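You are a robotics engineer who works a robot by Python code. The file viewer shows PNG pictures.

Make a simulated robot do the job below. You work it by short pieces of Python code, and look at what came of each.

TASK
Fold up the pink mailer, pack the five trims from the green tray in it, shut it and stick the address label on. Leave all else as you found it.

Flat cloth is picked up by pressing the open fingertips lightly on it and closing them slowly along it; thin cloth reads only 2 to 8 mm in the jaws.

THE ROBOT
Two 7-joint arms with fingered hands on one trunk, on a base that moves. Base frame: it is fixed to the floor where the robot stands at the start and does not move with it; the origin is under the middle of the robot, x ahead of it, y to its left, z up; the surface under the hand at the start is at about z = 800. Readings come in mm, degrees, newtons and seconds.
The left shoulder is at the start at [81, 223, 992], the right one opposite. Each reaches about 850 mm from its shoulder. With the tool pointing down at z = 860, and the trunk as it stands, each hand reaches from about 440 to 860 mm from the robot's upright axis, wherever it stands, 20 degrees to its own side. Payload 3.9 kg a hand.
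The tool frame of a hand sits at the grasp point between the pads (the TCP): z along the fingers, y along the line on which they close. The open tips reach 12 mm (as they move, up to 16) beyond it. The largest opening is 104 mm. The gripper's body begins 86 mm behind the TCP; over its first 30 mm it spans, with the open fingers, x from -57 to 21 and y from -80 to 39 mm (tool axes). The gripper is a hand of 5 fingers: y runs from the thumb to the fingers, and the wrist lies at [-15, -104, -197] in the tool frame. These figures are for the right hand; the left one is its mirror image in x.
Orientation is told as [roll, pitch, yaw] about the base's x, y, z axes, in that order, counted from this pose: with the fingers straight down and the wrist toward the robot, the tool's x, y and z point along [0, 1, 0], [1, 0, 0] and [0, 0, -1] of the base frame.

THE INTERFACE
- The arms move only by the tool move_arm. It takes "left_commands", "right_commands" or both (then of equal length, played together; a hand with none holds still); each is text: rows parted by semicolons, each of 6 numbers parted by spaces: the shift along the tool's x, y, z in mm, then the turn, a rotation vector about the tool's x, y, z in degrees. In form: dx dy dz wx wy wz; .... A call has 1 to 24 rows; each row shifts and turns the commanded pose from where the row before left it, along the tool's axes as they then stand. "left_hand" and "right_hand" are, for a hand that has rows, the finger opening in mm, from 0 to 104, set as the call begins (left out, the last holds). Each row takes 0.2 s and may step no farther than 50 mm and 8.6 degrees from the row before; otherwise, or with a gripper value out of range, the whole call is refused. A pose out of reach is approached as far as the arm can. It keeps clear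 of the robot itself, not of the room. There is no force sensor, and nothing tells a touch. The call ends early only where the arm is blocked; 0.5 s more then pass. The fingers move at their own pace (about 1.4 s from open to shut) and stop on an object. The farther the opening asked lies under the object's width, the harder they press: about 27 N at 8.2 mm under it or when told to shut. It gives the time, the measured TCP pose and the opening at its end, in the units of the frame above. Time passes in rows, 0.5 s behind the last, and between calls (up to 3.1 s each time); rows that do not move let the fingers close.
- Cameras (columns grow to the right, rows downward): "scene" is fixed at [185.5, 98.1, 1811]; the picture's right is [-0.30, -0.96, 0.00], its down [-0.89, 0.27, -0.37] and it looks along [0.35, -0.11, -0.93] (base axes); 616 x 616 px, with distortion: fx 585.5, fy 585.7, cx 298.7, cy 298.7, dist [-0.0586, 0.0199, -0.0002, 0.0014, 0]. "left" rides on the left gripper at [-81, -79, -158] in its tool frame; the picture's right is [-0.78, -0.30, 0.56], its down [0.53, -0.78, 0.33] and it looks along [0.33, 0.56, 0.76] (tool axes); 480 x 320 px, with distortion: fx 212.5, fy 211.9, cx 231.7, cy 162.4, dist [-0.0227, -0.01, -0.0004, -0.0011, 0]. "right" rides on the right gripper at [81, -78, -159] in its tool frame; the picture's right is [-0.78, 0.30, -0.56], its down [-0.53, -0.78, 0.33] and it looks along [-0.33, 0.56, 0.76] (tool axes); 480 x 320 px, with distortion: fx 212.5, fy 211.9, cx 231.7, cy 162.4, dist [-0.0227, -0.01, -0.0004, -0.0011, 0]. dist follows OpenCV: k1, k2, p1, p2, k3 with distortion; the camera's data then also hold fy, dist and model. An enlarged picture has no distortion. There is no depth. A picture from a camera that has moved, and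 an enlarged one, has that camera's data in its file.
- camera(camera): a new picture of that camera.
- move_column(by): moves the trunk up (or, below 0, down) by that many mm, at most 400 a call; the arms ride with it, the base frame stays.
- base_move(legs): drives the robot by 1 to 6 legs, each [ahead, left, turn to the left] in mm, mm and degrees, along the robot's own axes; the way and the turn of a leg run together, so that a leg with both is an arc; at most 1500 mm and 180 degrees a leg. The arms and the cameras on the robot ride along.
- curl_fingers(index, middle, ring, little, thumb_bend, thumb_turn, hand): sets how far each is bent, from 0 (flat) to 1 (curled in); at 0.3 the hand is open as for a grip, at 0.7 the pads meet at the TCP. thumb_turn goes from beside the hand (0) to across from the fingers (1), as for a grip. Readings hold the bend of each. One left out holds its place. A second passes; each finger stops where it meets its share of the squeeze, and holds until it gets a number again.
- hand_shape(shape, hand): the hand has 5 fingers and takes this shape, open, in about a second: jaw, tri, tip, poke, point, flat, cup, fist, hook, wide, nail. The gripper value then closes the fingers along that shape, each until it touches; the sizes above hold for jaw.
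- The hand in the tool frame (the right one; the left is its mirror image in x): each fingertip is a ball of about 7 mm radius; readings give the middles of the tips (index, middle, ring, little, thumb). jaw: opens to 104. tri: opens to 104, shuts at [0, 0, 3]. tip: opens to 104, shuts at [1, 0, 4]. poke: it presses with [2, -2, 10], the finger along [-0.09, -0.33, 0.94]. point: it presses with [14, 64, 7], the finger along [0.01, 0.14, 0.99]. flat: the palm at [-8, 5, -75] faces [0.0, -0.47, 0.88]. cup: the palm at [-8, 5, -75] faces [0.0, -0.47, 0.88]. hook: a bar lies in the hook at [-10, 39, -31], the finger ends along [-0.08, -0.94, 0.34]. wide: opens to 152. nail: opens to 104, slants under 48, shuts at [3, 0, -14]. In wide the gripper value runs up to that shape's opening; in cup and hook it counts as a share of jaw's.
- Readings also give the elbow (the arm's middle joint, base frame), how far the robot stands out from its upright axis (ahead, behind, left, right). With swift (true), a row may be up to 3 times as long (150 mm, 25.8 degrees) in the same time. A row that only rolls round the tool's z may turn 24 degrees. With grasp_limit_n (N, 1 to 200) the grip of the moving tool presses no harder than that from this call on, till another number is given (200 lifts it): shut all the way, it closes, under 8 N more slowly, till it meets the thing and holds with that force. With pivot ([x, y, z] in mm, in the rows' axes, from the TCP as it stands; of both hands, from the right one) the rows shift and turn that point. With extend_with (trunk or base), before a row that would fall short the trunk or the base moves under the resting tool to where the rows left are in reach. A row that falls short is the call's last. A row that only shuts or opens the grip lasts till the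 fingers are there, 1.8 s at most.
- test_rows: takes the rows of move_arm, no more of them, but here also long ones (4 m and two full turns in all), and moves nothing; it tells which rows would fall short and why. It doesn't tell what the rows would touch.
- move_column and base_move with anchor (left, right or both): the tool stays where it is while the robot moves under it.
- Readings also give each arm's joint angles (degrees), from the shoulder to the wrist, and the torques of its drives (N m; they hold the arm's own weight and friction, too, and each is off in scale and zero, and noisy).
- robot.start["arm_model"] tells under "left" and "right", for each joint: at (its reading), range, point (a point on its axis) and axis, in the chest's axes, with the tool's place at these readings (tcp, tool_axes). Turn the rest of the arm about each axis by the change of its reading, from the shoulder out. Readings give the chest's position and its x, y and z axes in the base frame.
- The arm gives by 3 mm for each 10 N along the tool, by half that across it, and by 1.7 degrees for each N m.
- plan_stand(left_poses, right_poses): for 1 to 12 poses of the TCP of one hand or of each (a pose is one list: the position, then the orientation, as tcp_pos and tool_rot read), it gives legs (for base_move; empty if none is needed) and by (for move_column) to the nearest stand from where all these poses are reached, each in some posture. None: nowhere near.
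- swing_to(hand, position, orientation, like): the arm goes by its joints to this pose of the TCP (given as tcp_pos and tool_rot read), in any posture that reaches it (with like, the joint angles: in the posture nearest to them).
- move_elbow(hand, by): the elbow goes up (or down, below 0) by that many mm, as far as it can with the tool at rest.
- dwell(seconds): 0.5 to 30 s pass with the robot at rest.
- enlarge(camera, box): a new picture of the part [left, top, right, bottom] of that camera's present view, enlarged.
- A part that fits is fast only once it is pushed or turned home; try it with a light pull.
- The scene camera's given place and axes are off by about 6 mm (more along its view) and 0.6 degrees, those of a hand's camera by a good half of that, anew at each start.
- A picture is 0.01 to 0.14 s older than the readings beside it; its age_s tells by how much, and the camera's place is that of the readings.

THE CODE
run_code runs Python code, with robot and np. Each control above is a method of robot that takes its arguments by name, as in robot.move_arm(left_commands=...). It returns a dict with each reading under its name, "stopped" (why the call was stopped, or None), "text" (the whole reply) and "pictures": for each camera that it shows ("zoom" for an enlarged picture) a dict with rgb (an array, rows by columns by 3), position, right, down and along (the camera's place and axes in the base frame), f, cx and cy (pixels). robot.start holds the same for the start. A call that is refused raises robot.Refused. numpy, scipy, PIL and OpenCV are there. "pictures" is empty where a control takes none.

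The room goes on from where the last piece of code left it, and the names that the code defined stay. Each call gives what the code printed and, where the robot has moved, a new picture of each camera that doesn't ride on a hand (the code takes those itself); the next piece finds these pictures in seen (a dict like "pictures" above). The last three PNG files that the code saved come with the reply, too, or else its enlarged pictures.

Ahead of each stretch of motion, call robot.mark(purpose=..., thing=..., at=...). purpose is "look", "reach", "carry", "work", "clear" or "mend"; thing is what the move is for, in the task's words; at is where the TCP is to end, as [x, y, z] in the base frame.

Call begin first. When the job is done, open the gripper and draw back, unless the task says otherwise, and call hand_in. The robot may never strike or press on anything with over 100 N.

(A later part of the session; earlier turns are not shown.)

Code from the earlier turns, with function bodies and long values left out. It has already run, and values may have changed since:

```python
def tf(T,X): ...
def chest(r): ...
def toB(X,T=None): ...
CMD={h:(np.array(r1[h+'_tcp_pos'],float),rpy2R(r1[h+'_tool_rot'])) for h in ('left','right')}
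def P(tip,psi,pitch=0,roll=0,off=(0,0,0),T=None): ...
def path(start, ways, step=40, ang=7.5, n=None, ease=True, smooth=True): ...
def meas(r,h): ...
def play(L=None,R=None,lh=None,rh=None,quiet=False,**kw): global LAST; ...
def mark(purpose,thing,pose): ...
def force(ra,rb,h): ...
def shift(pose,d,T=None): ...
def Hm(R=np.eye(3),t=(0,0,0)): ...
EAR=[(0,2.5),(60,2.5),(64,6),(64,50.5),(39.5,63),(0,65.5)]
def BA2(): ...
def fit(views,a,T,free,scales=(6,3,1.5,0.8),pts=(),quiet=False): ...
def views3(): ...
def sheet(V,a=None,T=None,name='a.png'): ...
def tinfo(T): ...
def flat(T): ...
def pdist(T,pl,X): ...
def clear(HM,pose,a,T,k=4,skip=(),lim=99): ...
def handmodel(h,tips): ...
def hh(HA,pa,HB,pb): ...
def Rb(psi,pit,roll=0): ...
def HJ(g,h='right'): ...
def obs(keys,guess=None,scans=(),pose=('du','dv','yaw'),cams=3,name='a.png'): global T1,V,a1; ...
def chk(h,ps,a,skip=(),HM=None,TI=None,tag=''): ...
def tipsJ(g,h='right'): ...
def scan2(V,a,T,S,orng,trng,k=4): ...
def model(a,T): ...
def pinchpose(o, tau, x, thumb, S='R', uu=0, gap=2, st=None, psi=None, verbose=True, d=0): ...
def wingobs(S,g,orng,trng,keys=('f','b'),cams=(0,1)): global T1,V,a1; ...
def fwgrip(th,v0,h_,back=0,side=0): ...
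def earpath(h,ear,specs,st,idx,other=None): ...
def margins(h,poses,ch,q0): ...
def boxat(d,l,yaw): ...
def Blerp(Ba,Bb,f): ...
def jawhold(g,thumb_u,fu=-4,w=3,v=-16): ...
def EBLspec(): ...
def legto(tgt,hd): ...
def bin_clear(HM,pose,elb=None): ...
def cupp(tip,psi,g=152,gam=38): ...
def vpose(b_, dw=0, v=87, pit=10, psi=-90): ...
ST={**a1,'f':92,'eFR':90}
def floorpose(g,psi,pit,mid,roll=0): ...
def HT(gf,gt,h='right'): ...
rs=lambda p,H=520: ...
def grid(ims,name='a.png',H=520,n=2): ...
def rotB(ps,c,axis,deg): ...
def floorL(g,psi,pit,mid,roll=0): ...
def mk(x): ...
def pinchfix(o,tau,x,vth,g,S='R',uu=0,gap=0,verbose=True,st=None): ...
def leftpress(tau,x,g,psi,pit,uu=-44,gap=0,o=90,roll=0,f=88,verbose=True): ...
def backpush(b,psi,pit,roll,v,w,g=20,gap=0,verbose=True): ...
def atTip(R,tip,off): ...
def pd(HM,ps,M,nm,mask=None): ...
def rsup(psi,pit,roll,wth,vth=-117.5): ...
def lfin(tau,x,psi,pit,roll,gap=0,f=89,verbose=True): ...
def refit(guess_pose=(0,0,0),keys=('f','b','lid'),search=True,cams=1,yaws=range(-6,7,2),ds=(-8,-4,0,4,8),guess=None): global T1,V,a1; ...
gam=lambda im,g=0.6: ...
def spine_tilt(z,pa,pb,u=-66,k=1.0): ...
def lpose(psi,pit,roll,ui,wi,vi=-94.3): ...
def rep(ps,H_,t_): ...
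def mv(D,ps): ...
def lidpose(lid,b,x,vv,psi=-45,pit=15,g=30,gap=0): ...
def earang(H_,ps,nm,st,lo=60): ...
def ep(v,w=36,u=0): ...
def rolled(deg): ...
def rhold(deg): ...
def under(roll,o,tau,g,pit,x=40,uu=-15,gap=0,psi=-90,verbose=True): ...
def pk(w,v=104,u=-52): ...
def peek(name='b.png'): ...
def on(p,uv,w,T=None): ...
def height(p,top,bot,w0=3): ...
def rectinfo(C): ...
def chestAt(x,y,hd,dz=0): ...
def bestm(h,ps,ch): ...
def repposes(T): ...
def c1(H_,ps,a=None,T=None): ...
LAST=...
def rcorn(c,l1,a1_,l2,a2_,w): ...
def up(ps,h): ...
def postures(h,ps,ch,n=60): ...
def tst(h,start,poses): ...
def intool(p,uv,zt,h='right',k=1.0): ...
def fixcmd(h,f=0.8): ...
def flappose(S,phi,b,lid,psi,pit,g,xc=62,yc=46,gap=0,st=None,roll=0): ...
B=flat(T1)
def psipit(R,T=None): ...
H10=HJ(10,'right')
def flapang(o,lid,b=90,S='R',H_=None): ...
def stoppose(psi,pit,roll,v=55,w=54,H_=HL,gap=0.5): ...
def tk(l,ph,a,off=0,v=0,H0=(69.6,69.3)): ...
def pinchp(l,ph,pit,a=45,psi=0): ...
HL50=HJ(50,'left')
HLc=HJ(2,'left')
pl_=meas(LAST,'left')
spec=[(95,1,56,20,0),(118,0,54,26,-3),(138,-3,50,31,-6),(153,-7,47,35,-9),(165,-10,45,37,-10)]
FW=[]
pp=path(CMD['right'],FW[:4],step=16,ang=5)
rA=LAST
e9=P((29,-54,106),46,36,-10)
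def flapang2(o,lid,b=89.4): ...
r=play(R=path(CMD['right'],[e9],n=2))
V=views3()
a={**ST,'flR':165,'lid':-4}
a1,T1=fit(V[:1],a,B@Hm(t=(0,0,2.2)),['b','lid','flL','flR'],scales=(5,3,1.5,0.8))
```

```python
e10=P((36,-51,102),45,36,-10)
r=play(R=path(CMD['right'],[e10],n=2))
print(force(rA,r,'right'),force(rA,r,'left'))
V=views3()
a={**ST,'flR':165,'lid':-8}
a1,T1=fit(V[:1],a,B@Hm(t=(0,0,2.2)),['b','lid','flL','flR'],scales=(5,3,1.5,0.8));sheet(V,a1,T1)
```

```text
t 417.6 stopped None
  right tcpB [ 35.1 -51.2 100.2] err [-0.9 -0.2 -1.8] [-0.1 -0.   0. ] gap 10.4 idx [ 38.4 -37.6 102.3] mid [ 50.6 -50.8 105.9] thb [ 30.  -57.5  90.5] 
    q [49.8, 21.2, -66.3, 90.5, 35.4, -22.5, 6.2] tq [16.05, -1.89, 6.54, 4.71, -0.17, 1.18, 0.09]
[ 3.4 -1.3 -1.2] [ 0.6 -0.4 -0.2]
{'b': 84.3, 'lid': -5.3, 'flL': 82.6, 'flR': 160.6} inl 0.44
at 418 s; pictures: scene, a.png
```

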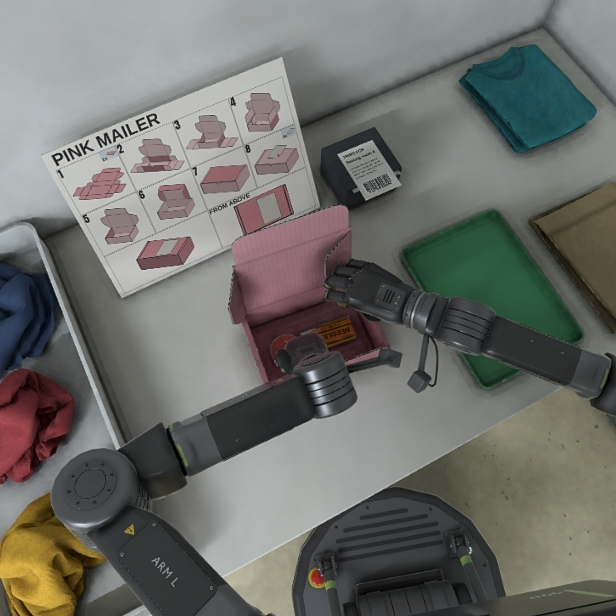

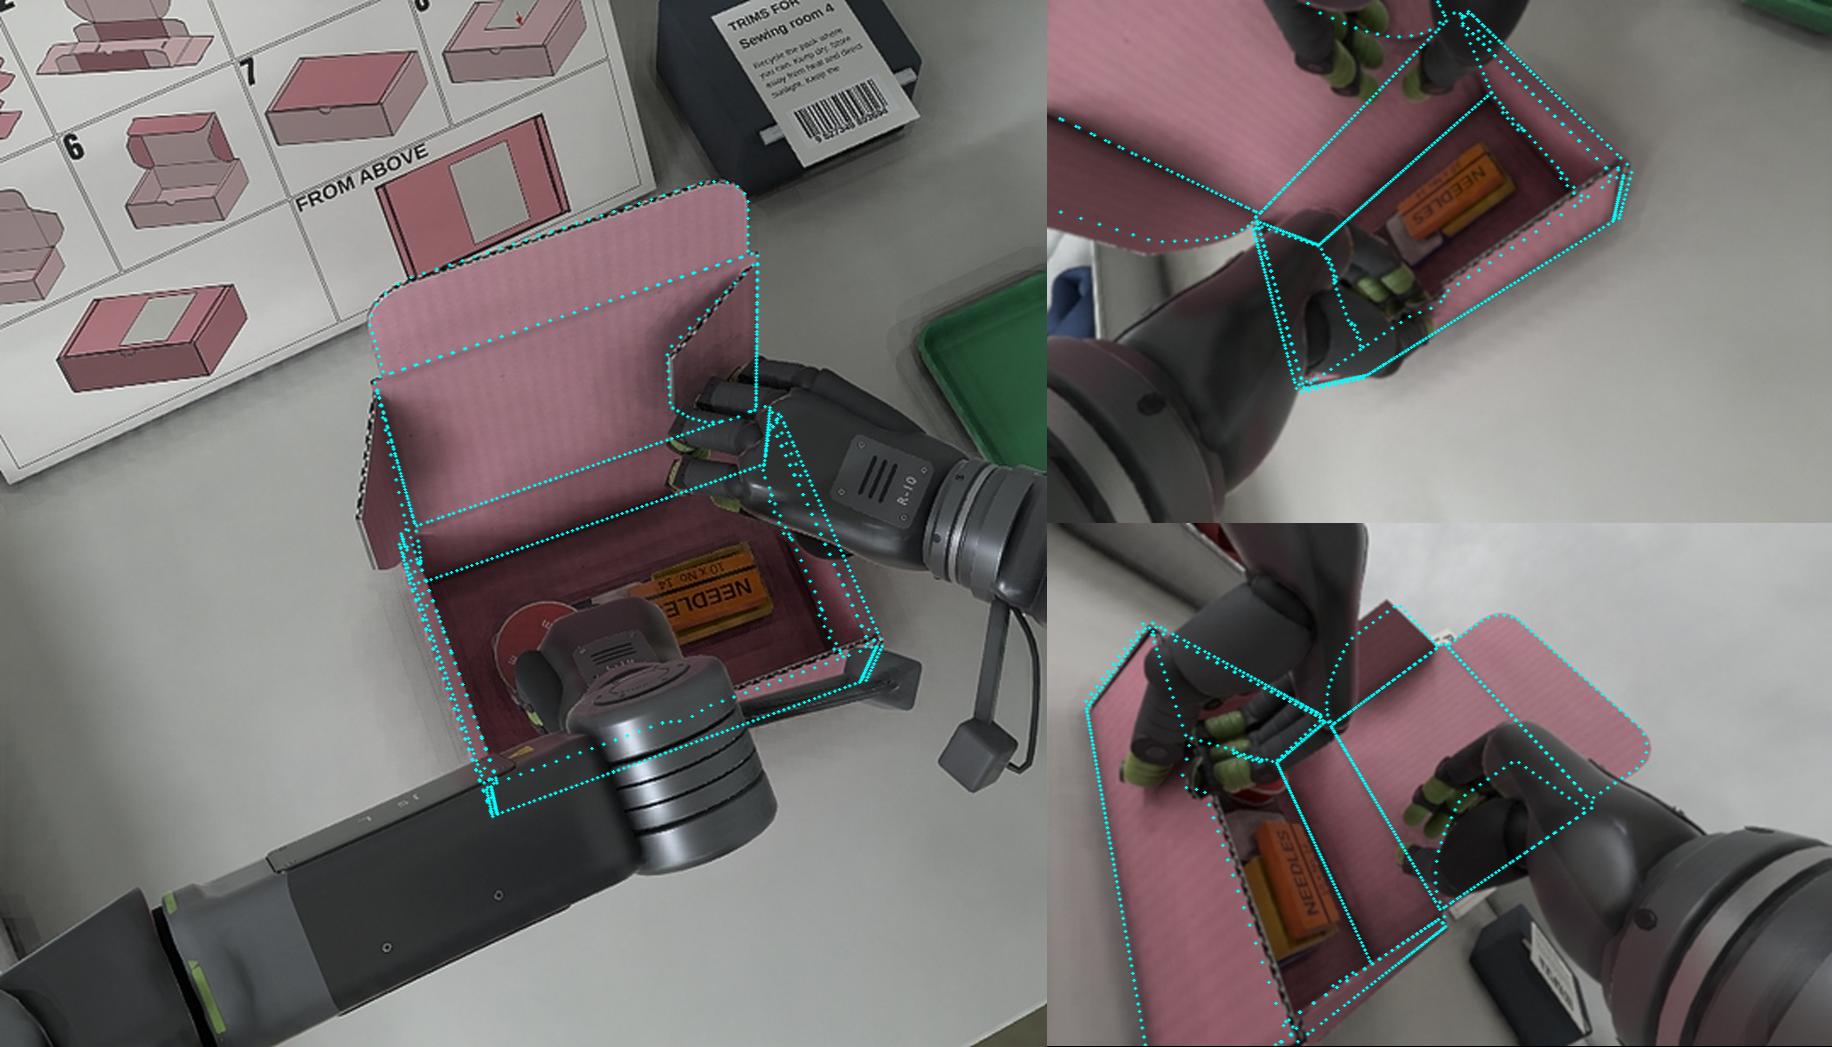

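```python
w2=P((-4,-150,135),48,16,0)
pp=path(CMD['right'],[P((14,-66,110),48,33,-8),P((0,-100,118),50,26,-3),w2],step=24,ang=7)
mark('clear','right lid flap of the mailer',w2)
r=play(R=pp)
V=views3()
best=None
for g0 in (75,90,105):
    a={**ST,'flR':g0,'lid':-3,'b':87}
    a1,T1=fit(V[:1],a,B@Hm(t=(0,0,2.2)),['b','lid','flL','flR'],scales=(5,3,1.5,0.8))
sheet(V)
```

```text
t 419.1 stopped None
  right tcpB [  -5.7 -146.4  135.2] err [-1.7  3.6  0.2] [ 0.2 -0.1 -0.3] gap 10.4 idx [  -2.4 -132.7  134.3] mid [  10.8 -145.4  134.9] thb [ -13.7 -153.8  128.8] 
    q [69.2, 35.9, -76.4, 97.4, 71.7, -39.1, 0.5] tq [17.96, 0.56, 7.49, 2.77, -0.08, 1.03, 0.04]
{'b': 83.7, 'lid': -2.0, 'flL': 83.4, 'flR': 85.4} inl 0.55
{'b': 83.7, 'lid': -2.0, 'flL': 83.4, 'flR': 85.4} inl 0.55
{'b': 83.7, 'lid': -2.0, 'flL': 83.4, 'flR': 112.6} inl 0.53
at 419 s; pictures: scene, a.png
```

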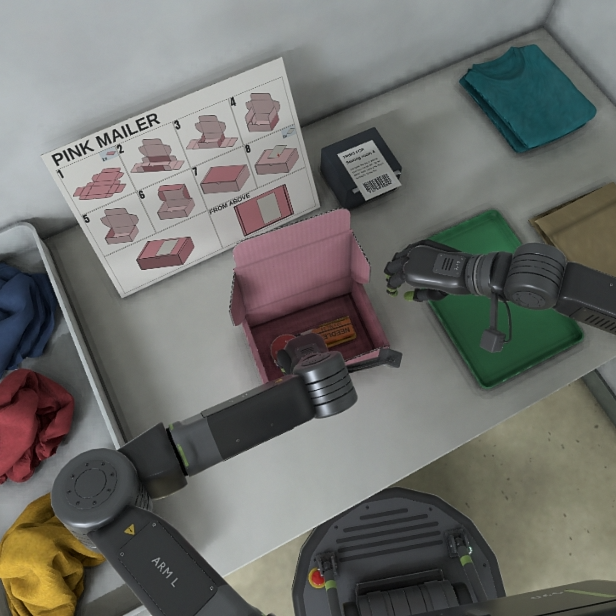

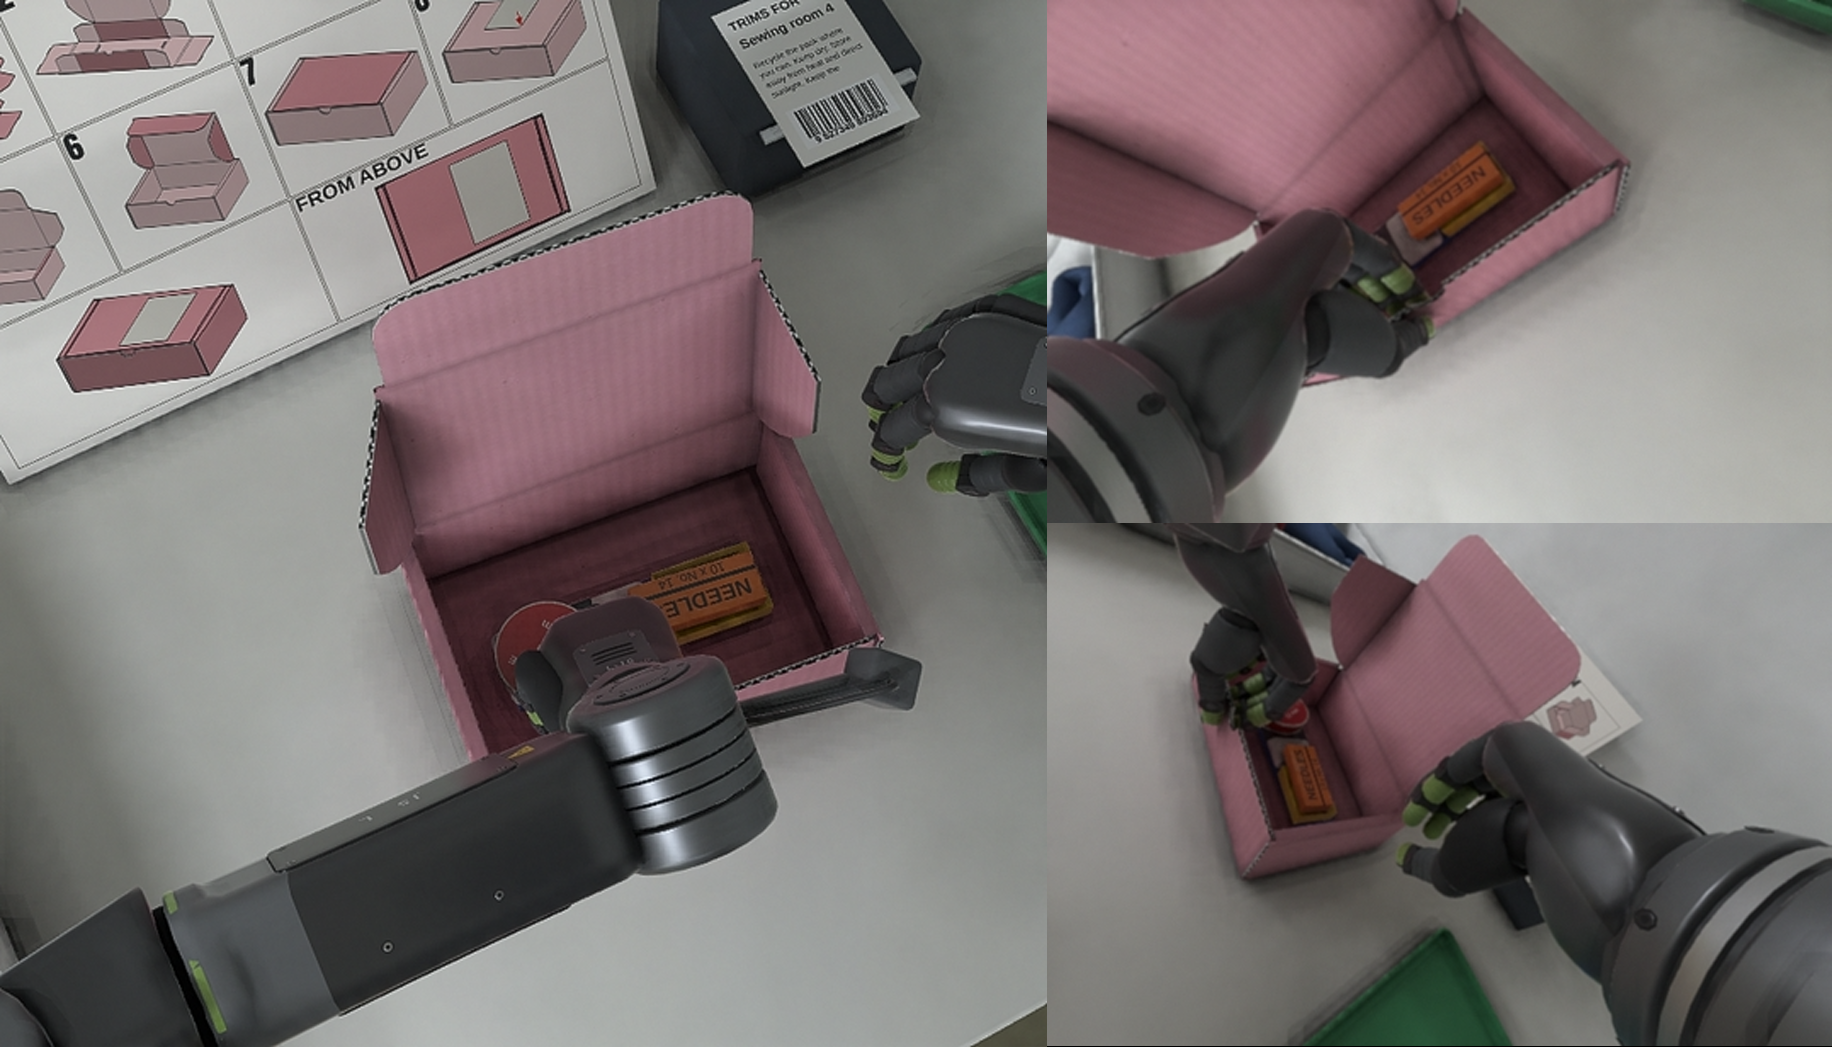

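```python
print(EAR)
a={**ST,'flR':85.4,'lid':-2,'b':84}
a1,T1=fit(V[:1],a,B@Hm(t=(0,0,2.2)),['du','dv','yaw','b','lid','flL','flR','tuck'],scales=(3,1.5,0.8));sheet(V,a1,T1)
ST.update(flR=85.4,flL=83.4,b=84,lid=-2)
HN=(76.1,68.9)
i=int(np.where(np.array(HL50[2])=='idx3')[0][-1])
for roll in (-22,-28):
    R=Rb(-68,15,roll);STOP=(tf(B,[83,74,54])-R@HL50[0][i],R)
    print(toB(STOP[0][None],B),clear(HL50,STOP,ST,B,4),margins('left',[STOP],chest(LAST),LAST['left_joint angles']))
print(toB(CMD['left'][0][None],B),toB(meas(LAST,'left')[0][None],B),LAST['left_joint angles'])
```

```text
[(0, 2.5), (60, 2.5), (64, 6), (64, 50.5), (39.5, 63), (0, 65.5)]
{'du': 12.4, 'dv': -0.1, 'yaw': 0.6, 'b': 94.1, 'lid': -12.5, 'flL': 83.4, 'flR': 84.4, 'tuck': 1.6} inl 0.61
[[ 74.5 104.9  47.2]] [(1.0, 'idx3', 'b', 'out', (54, 73)), (1.7, 'idx1', 'flL', 'out', (-11, -46)), (1.7, 'idx1', 'lid', 'out', (46, 100)), (3.7, 'palm', 'flL', 'out', (-8, -50))] [36]
[[ 73.9 104.6  46.9]] [(1.0, 'idx3', 'b', 'out', (54, 73)), (6.1, 'idx3', 'lid', 'out', (-3, 70)), (7.8, 'idx2', 'lid', 'out', (1, 69)), (7.9, 'idx2', 'b', 'out', (69, 69))] [36]
[[-67.6  23.1  38. ]] [[-68.   21.   44.6]] [69.9, 42.9, -89.5, 115.0, 43.9, -81.1, 85.5]
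at 419 s; pictures: a.png
```

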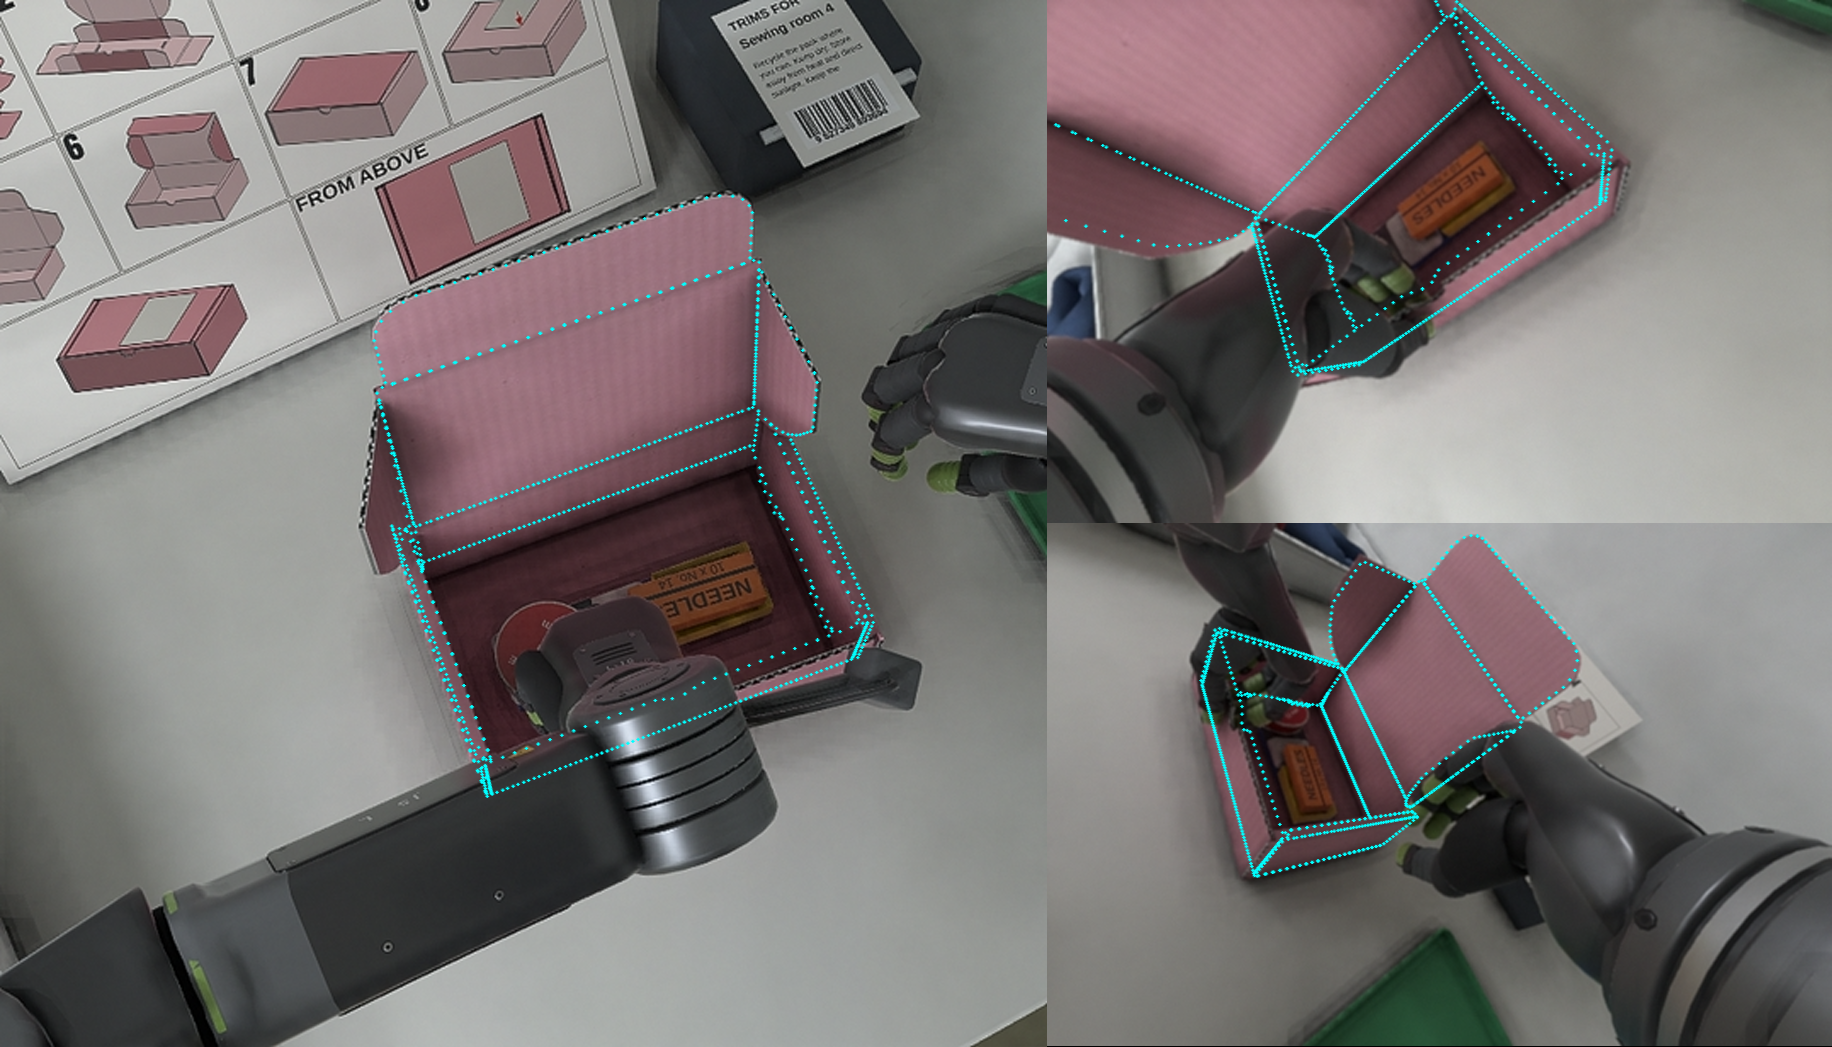

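```python
ch=chest(LAST);qL=np.array(LAST['left_joint angles'],float);qR=np.array(LAST['right_joint angles'],float)
R=Rb(-68,15,-27);STOP=(tf(B,[83,74,54])-R@HL50[0][i],R)
c0=CMD['left']
Lp=[up(c0,6),up(c0,10),up(c0,24)]+path(up(c0,24),[P((-70,26,100),-4,-10),P((-62,120,112),-22,-3,-4),P((-5,190,105),-45,6,-14),P((88,172,72),-66,15,-26),shift(STOP,(16,10,4)),shift(STOP,(8,0,0))],step=42,ang=7.5)
VP=10
def pinchp(l,ph,pit,a=45,psi=0): return P(tk(l,ph,a,0,VP,HN),psi,pit,0,off=(0,0,3.5))
G0=pinchp(-8,0,2);HOV=up(G0,42)
Rp=path(CMD['right'],[P((8,-152,230),35,12),P((50,-95,298),15,6),HOV],n=len(Lp)-3)
Rp=[CMD['right']]*0+path(CMD['right'],[P((8,-152,230),35,12),P((50,-95,298),15,6),HOV],n=len(Lp))
H44=HJ(44,'right')
print(len(Lp),margins('left',Lp,ch,qL),margins('right',Rp+[G0],ch,qR))
for l_,r_ in zip(Lp,Rp): print(toB(l_[0][None],B)[0].round(),c1(HL50,l_),bin_clear(HL50,l_),'|',toB(r_[0][None],B)[0].round(),c1(H44,r_),hh(HL50,l_,H44,r_))
print(tst('left',CMD['left'],Lp));print(tst('right',CMD['right'],Rp+[G0]))
```

```text
16 [29, 29, 28, 25, 21, 18, 19, 24, 32, 41, 46, 40, 41, 36, 35, 38] [47, 46, 45, 44, 45, 46, 48, 44, 41, 37, 32, 28, 23, 17, 11, 9, 10]
[-68.  23.  44.] (23.5, 'th3', 'f') 273.1 | [  -2. -150.  148.] (12.5, 'idx2', 'flR') (99.1, 'cam', 'cam')
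[-68.  23.  48.] (23.5, 'th3', 'f') 273.4 | [   0. -151.  169.] (13.1, 'idx2', 'flR') (100.9, 'cam', 'cam')
[-68.  23.  62.] (23.5, 'th3', 'f') 274.9 | [   3. -151.  190.] (22.6, 'idx3', 'flR') (99.1, 'cam', 'cam')
[-69.  26.  86.] (24.0, 'idx3', 'f') 276.3 | [   6. -151.  211.] (34.8, 'idx3', 'flR') (94.7, 'cam', 'cam')
[-68.  52. 103.] (32.1, 'ring3', 'iL') 256.5 | [  11. -147.  231.] (48.3, 'idx3', 'flR') (115.0, 'cam', 'cam')
[-65.  87. 108.] (21.9, 'ring1', 'flL') 227.7 | [  18. -139.  246.] (45.4, 'mid2', 'tuck') (149.7, 'cam', 'cam')
[-59. 119. 111.] (19.1, 'mid1', 'flL') 198.7 | [  26. -128.  259.] (38.9, 'mid2', 'tuck') (183.0, 'cam', 'cam')
[-45. 141. 110.] (17.6, 'mid1', 'flL') 174.4 | [  34. -117.  272.] (34.5, 'mid2', 'tuck') (211.0, 'cam', 'cam')
[-29. 161. 108.] (25.8, 'idx1', 'flL') 152.4 | [  42. -106.  285.] (35.9, 'mid2', 'tuck') (238.4, 'cam', 'cam')
[-12. 180. 106.] (38.2, 'idx2', 'flL') 131.0 | [ 50. -93. 294.] (33.8, 'idx3', 'tuck') (262.4, 'cam', 'cam')
[ 10. 187. 100.] (42.9, 'idx2', 'flL') 118.1 | [ 60. -74. 297.] (28.3, 'mid3', 'tuck') (258.0, 'idx1', 'idx3')
[ 39. 181.  89.] (39.4, 'idx2', 'flL') 107.4 | [ 69. -55. 295.] (23.9, 'mid3', 'tuck') (241.8, 'idx1', 'idx3')
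[ 68. 176.  79.] (34.6, 'idx3', 'oL') 94.5 | [ 79. -36. 294.] (22.5, 'mid3', 'tuck') (228.3, 'idx1', 'idx3')
[ 88. 156.  66.] (22.3, 'idx3', 'b') 80.0 | [ 88. -17. 293.] (23.7, 'idx3', 'tuck') (210.7, 'idx1', 'idx3')
[ 88. 118.  52.] (14.5, 'idx3', 'b') 84.0 | [ 97.   2. 292.] (27.5, 'mid3', 'tuck') (186.7, 'palm', 'idx3')
[ 82. 105.  47.] (8.9, 'idx3', 'b') 88.2 | [101.  10. 291.] (29.4, 'mid3', 'tuck') (180.6, 'palm', 'idx3')
every row is in reach
every row is in reach
at 419 s; pictures: scene
```

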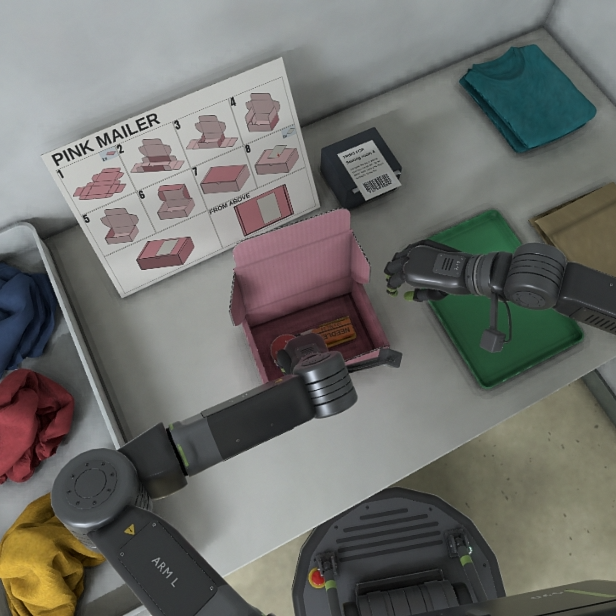

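```python
Lp[0]=up(c0,7);Lp[1]=up(c0,14);Lp[2]=up(c0,31);Lp[3]=up(Lp[3],4)
mark('reach','tuck of the mailer lid',HOV)
r=play(L=Lp,R=Rp,lh=50,rh=44)
V=views3()
a1,T1=fit(V[:1],ST,B@Hm(t=(0,0,2.2)),['b','lid','flL','flR'],scales=(5,3,1.5,0.8));sheet(V,a1,T1)
```

```text
t 423.5 stopped None
  left tcpB [ 79.8 104.   47.6] err [-2.1 -0.6  0.7] [ 0.1 -0.1 -0.1] gap 49.6 idx [88.7 73.4 54.3] mid [102.6  78.8  46.2] thb [ 63.1 130.7  37.2] 
    q [65.2, 41.2, -76.6, 45.1, 139.2, -67.1, -63.0] tq [17.09, 3.97, 5.79, -0.3, 1.04, -0.26, -0.11]
  right tcpB [ 98.8  10.2 290.4] err [-2.   0.2 -0.9] [ 0.1 -0.3 -0.2] gap 43.4 idx [127.8  15.4 288.1] mid [127.9  -0.7 288. ] thb [ 69.3  11.  285.7] 
    q [100.0, -12.3, -83.8, 51.1, 62.0, -74.7, 55.4] tq [20.34, 1.34, 5.41, 0.11, -0.66, 0.47, 0.04]
{'b': 85.4, 'lid': -2.7, 'flL': 82.3, 'flR': 87.0} inl 0.7
at 423 s; pictures: scene, a.png
```

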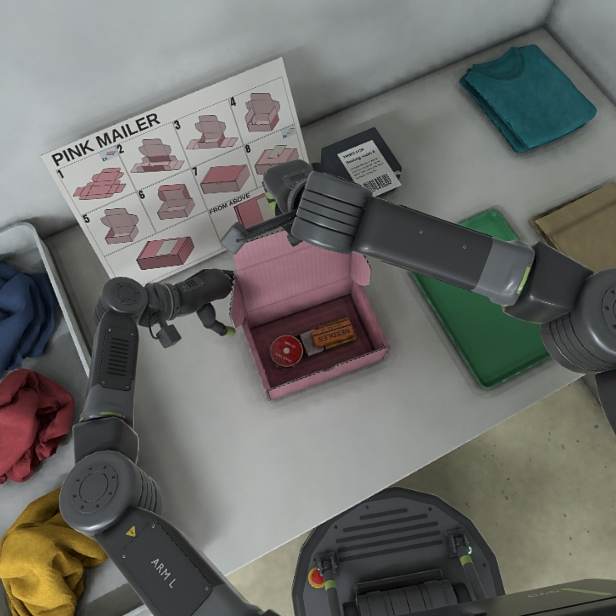

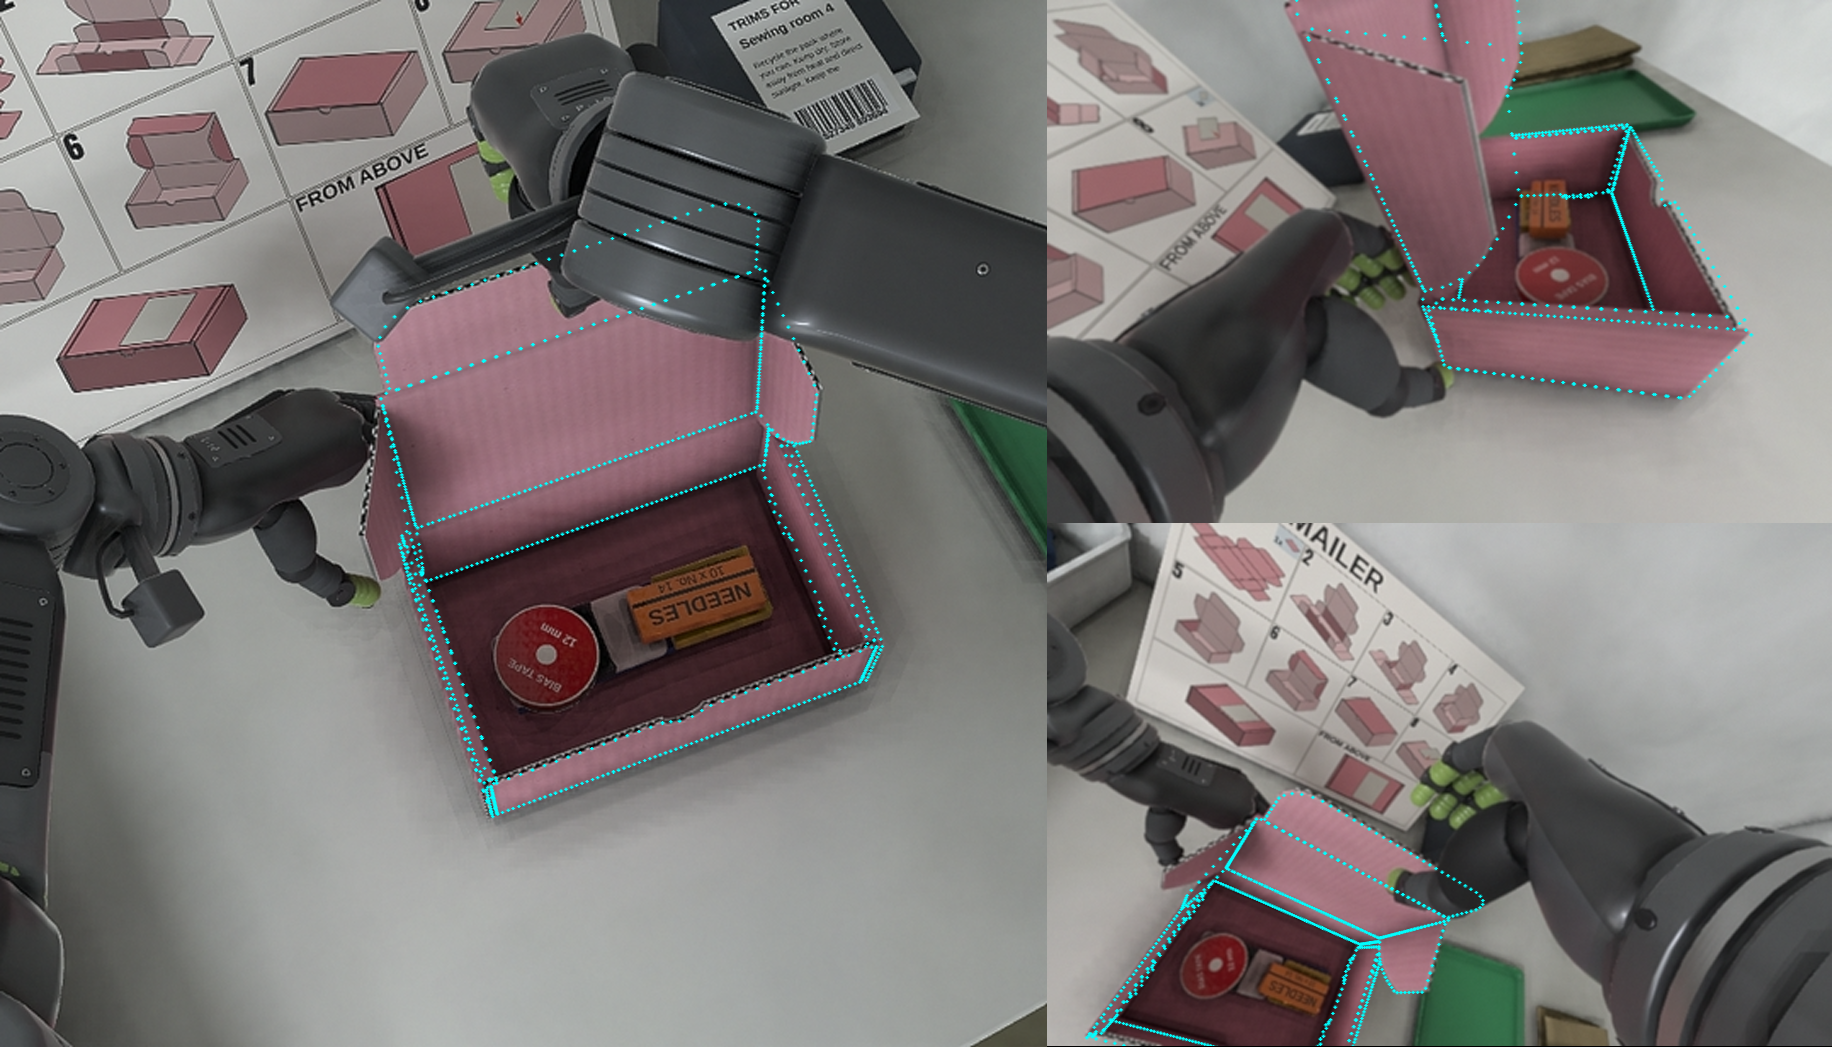

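```python
a1,T1=fit(V,{**ST,'b':85},B@Hm(t=(0,0,2.2)),['du','dv','yaw','f','b','lid','flL','flR','tuck'],scales=(2,1.2,0.8));sheet(V,a1,T1)
a2,T2=fit(V[:1],{**ST,'b':85},B@Hm(t=(0,0,2.2)),['du','dv','yaw','f','b','lid','flL','flR'],scales=(2,1.2,0.8))
for aa,TT in ((a1,T1),(a2,T2)):
    M=model(aa,flat(TT));print(toB(np.array([tf(M['b'][0],[54,74,0]),tf(M['b'][0],[68.3,10,0]),tf(M['tuck'][0],[0,10,0]),tf(M['tuck'][0],[45,10,0])]),B))
```

```text
{'du': 0.3, 'dv': 0.9, 'yaw': 0.4, 'f': 92.9, 'b': 85.6, 'lid': -3.0, 'flL': 83.5, 'flR': 84.2, 'tuck': 0.3} inl 0.54
{'du': -0.3, 'dv': 1.0, 'yaw': 0.3, 'f': 91.1, 'b': 85.2, 'lid': -2.6, 'flL': 83.6, 'flR': 85.6} inl 0.76
[[ 72.9  75.4  54.8]
 [ 74.5  11.4  69.1]
 [ 91.9  11.6 201.6]
 [ 97.6  11.6 246.2]]
[[ 72.9  75.4  54.8]
 [ 74.4  11.4  69.1]
 [ 91.4  11.5 201.6]
 [ 97.1  11.5 246.2]]
at 423 s; pictures: a.png
```

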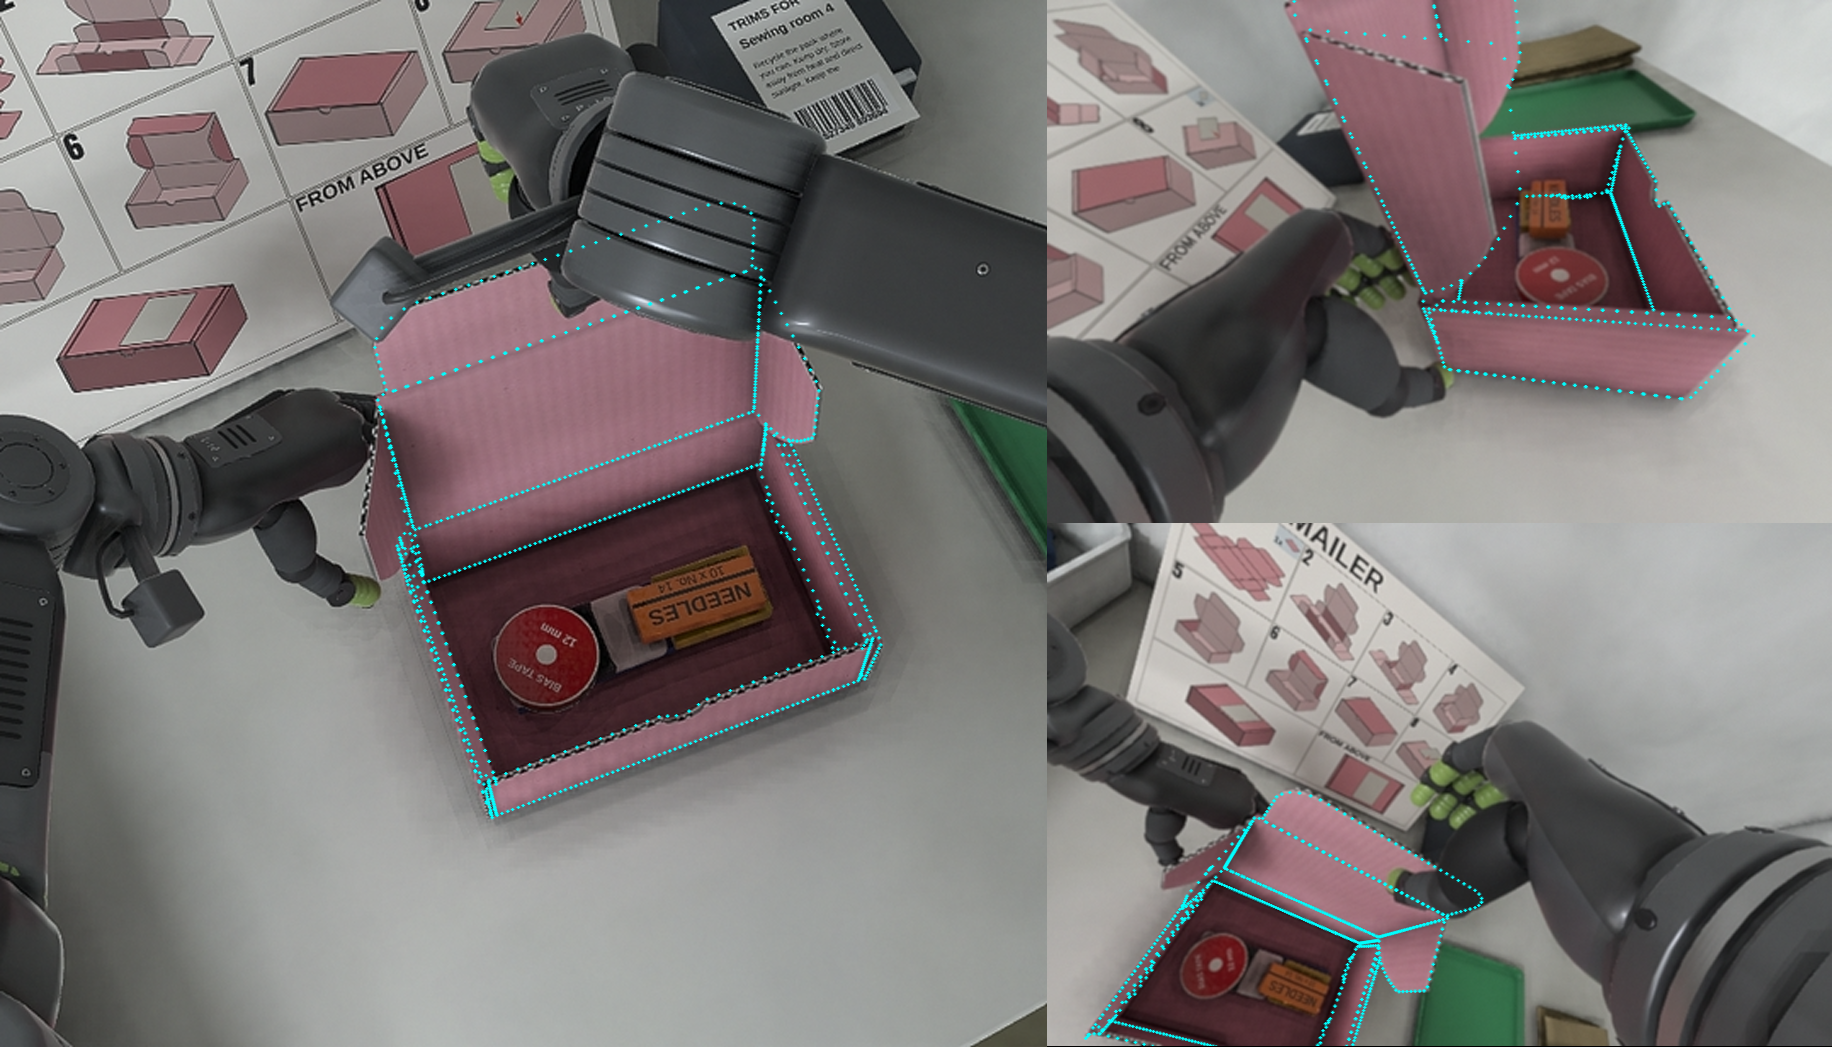

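```python
HN=(74.5,69.1);ST.update(b=85.4,lid=-2.8,f=91)
G0=pinchp(-7.4,0,0);print(toB(G0[0][None],B))
STOP=shift(STOP,(-1.5,0,0))
r=play(L=path(CMD['left'],[STOP],n=3),R=path(CMD['right'],[G0],n=3),rh=26)
rB=r
r=play(R=[G0]*3,rh=0)
print(force(rB,r,'right'))
V=views3();a1,T1=fit(V[:1],ST,B@Hm(t=(0,0,2.2)),['du','dv','yaw','lid'],scales=(2,1.2,0.8));sheet(V,a1,T1)
```

```text
[[ 97.5  10.  249.7]]
t 424.7 stopped None
  left tcpB [ 70.8 103.9  46.3] err [-1.7 -0.8 -0.6] [ 0.1 -0.1 -0.1] gap 49.6 idx [79.7 73.2 53. ] mid [93.6 78.6 44.9] thb [ 54.1 130.5  35.9] 
    q [64.2, 43.6, -76.4, 50.1, 138.9, -64.9, -61.7] tq [17.01, 3.96, 6.06, 0.05, 1.11, -0.42, -0.07]
  right tcpB [ 97.5  11.2 250.2] err [-0.   1.2  0.5] [ 0.2 -0.2 -0.2] gap 25.8 idx [115.   17.1 247.3] mid [118.    0.9 247.1] thb [ 85.   11.9 248.9] 
    q [96.0, -12.5, -84.9, 50.7, 60.6, -73.4, 55.7] tq [20.03, -0.29, 5.35, 0.03, -0.63, 0.52, -0.02]
t 427.3 stopped None
  right tcpB [ 97.3  10.9 249.7] err [-0.2  0.9 -0. ] [ 0.2 -0.3 -0.1] gap 0.0 idx [102.   17.7 245.9] mid [103.1   1.  246.7] thb [ 90.   11.8 247.7] 
    q [95.9, -12.4, -84.9, 51.0, 60.6, -73.4, 55.8] tq [21.31, 0.86, 5.62, 0.37, -0.99, 0.57, 0.08]
[-0.2  0.8 -2.4]
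{'du': -10.4, 'dv': 13.1, 'yaw': -5.7, 'lid': 3.0} inl 0.65
at 427 s; pictures: scene, a.png
```

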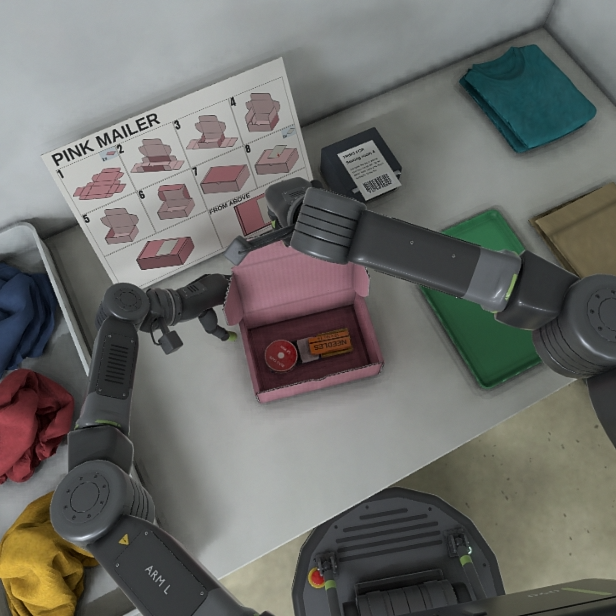

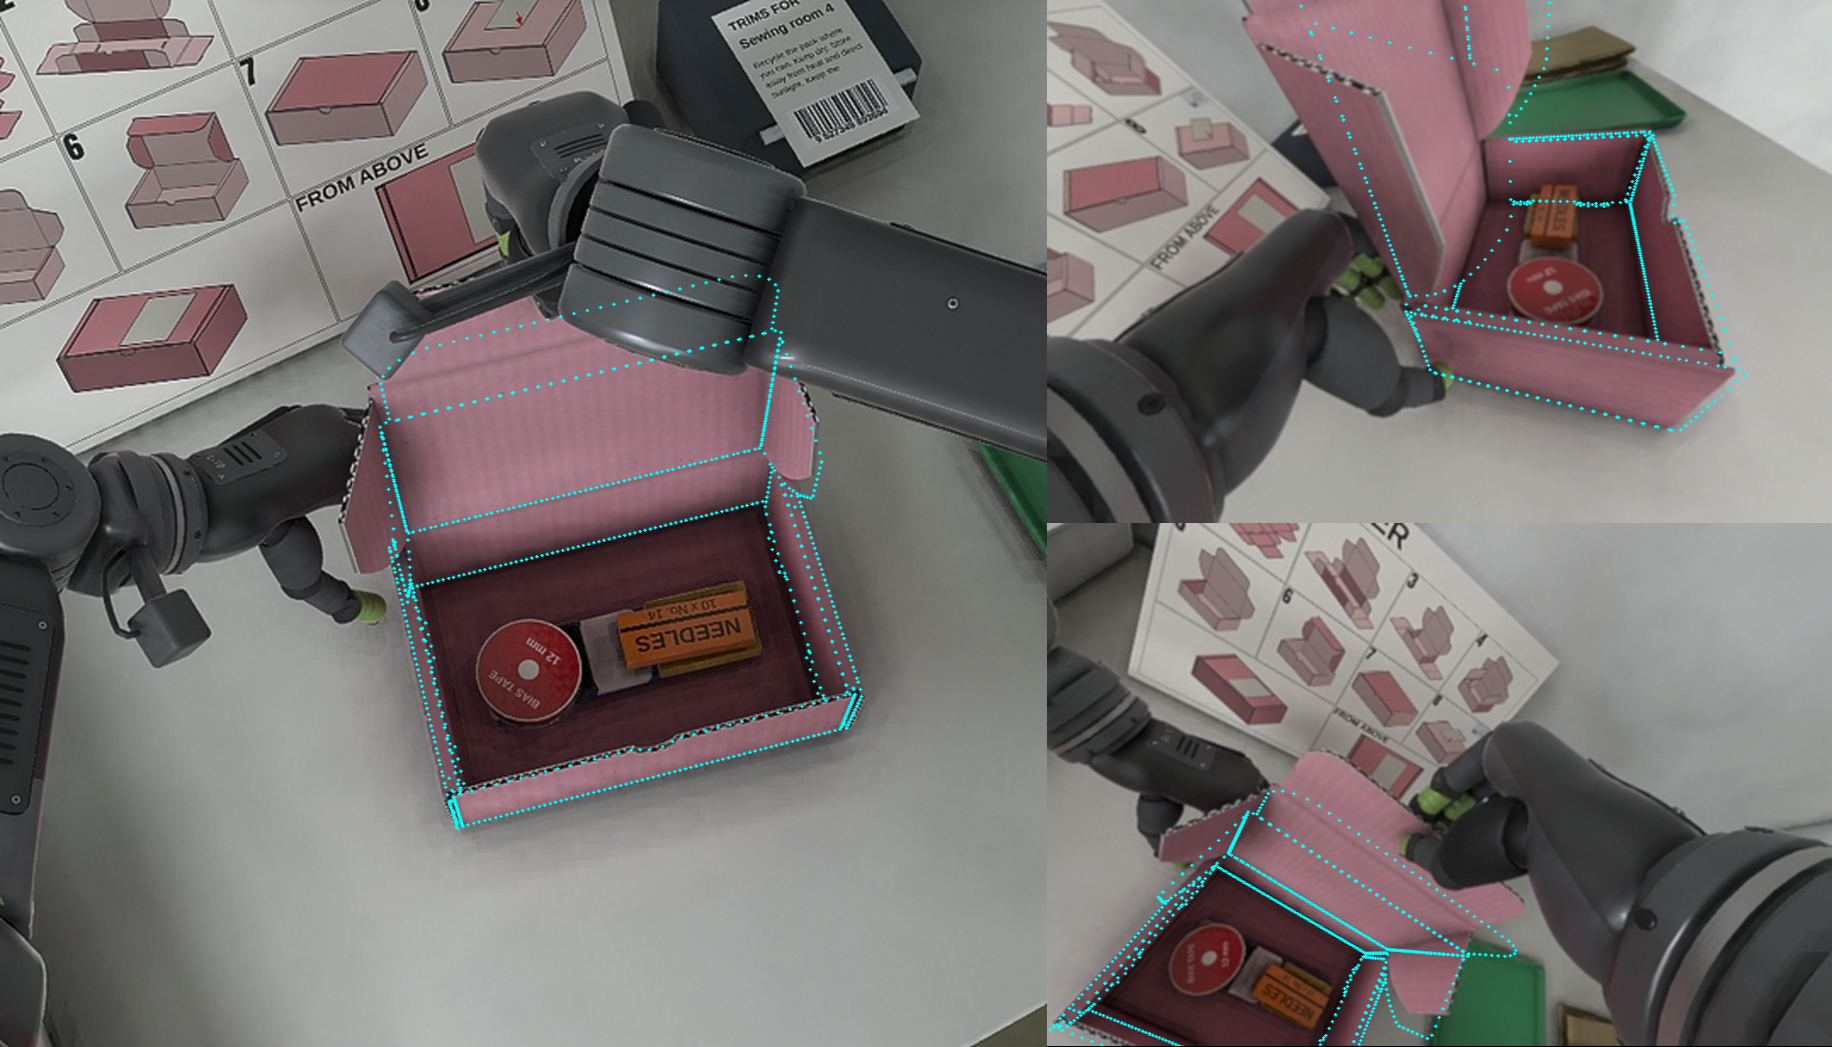

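```python
a1,T1=fit(V[:1],{**ST,'lid':-8,'tuck':3},T1,['du','dv','yaw','b','lid','tuck','flL','flR'],scales=(4,2,1.2,0.8))
a1,T1=fit(V,a1,T1,['du','dv','yaw','b','lid','tuck','flL','flR','f'],scales=(2,1.2,0.8));tinfo(T1);sheet(V,a1,T1)
Bn=flat(T1)
print(clear(HL50,meas(LAST,'left'),a1,Bn,4))
Hn=handmodel('right',LAST['right_fingertips'] if 'right_fingertips' in LAST else tipsJ(0,'right'))
print([k for k in LAST if 'right' in k])
print(clear(Hn,meas(LAST,'right'),a1,Bn,6))
```

```text
{'du': -0.3, 'dv': 0.0, 'yaw': -0.1, 'b': 84.9, 'lid': 10.2, 'tuck': -114.1, 'flL': 89.9, 'flR': 92.3} inl 0.69
{'du': 0.5, 'dv': -0.3, 'yaw': 0.0, 'b': 82.6, 'lid': 12.5, 'tuck': -114.7, 'flL': 89.7, 'flR': 96.2, 'f': 93.1} inl 0.43
pose in B [-10.3  12.9   2.2] [ 0.   0.  -5.8]
[(0.5, 'idx3', 'b', 'out', (54, 69)), (5.5, 'idx3', 'lid', 'out', (-6, 66)), (7.2, 'idx2', 'b', 'out', (69, 64)), (7.2, 'idx2', 'lid', 'out', (-1, 64))]
['right_tcp_pos', 'right_tool_rot', 'right_finger_gap', 'right_shape', 'right_bend', 'right_fingertips', 'right_joint angles', 'right_joint torques', 'right_elbow', "right joints allow a turn about the tool's z of"]
[(46.7, 'th3', 'tuck', 'in', (16, 9)), (49.1, 'th3', 'lid', 'out', (176, 9)), (49.4, 'idx3', 'tuck', 'in', (27, 16)), (51.0, 'mid3', 'tuck', 'in', (30, 0)), (53.0, 'ring3', 'tuck', 'in', (28, -18)), (55.8, 'idx3', 'lid', 'out', (173, 16))]
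at 427 s; pictures: a.png
```

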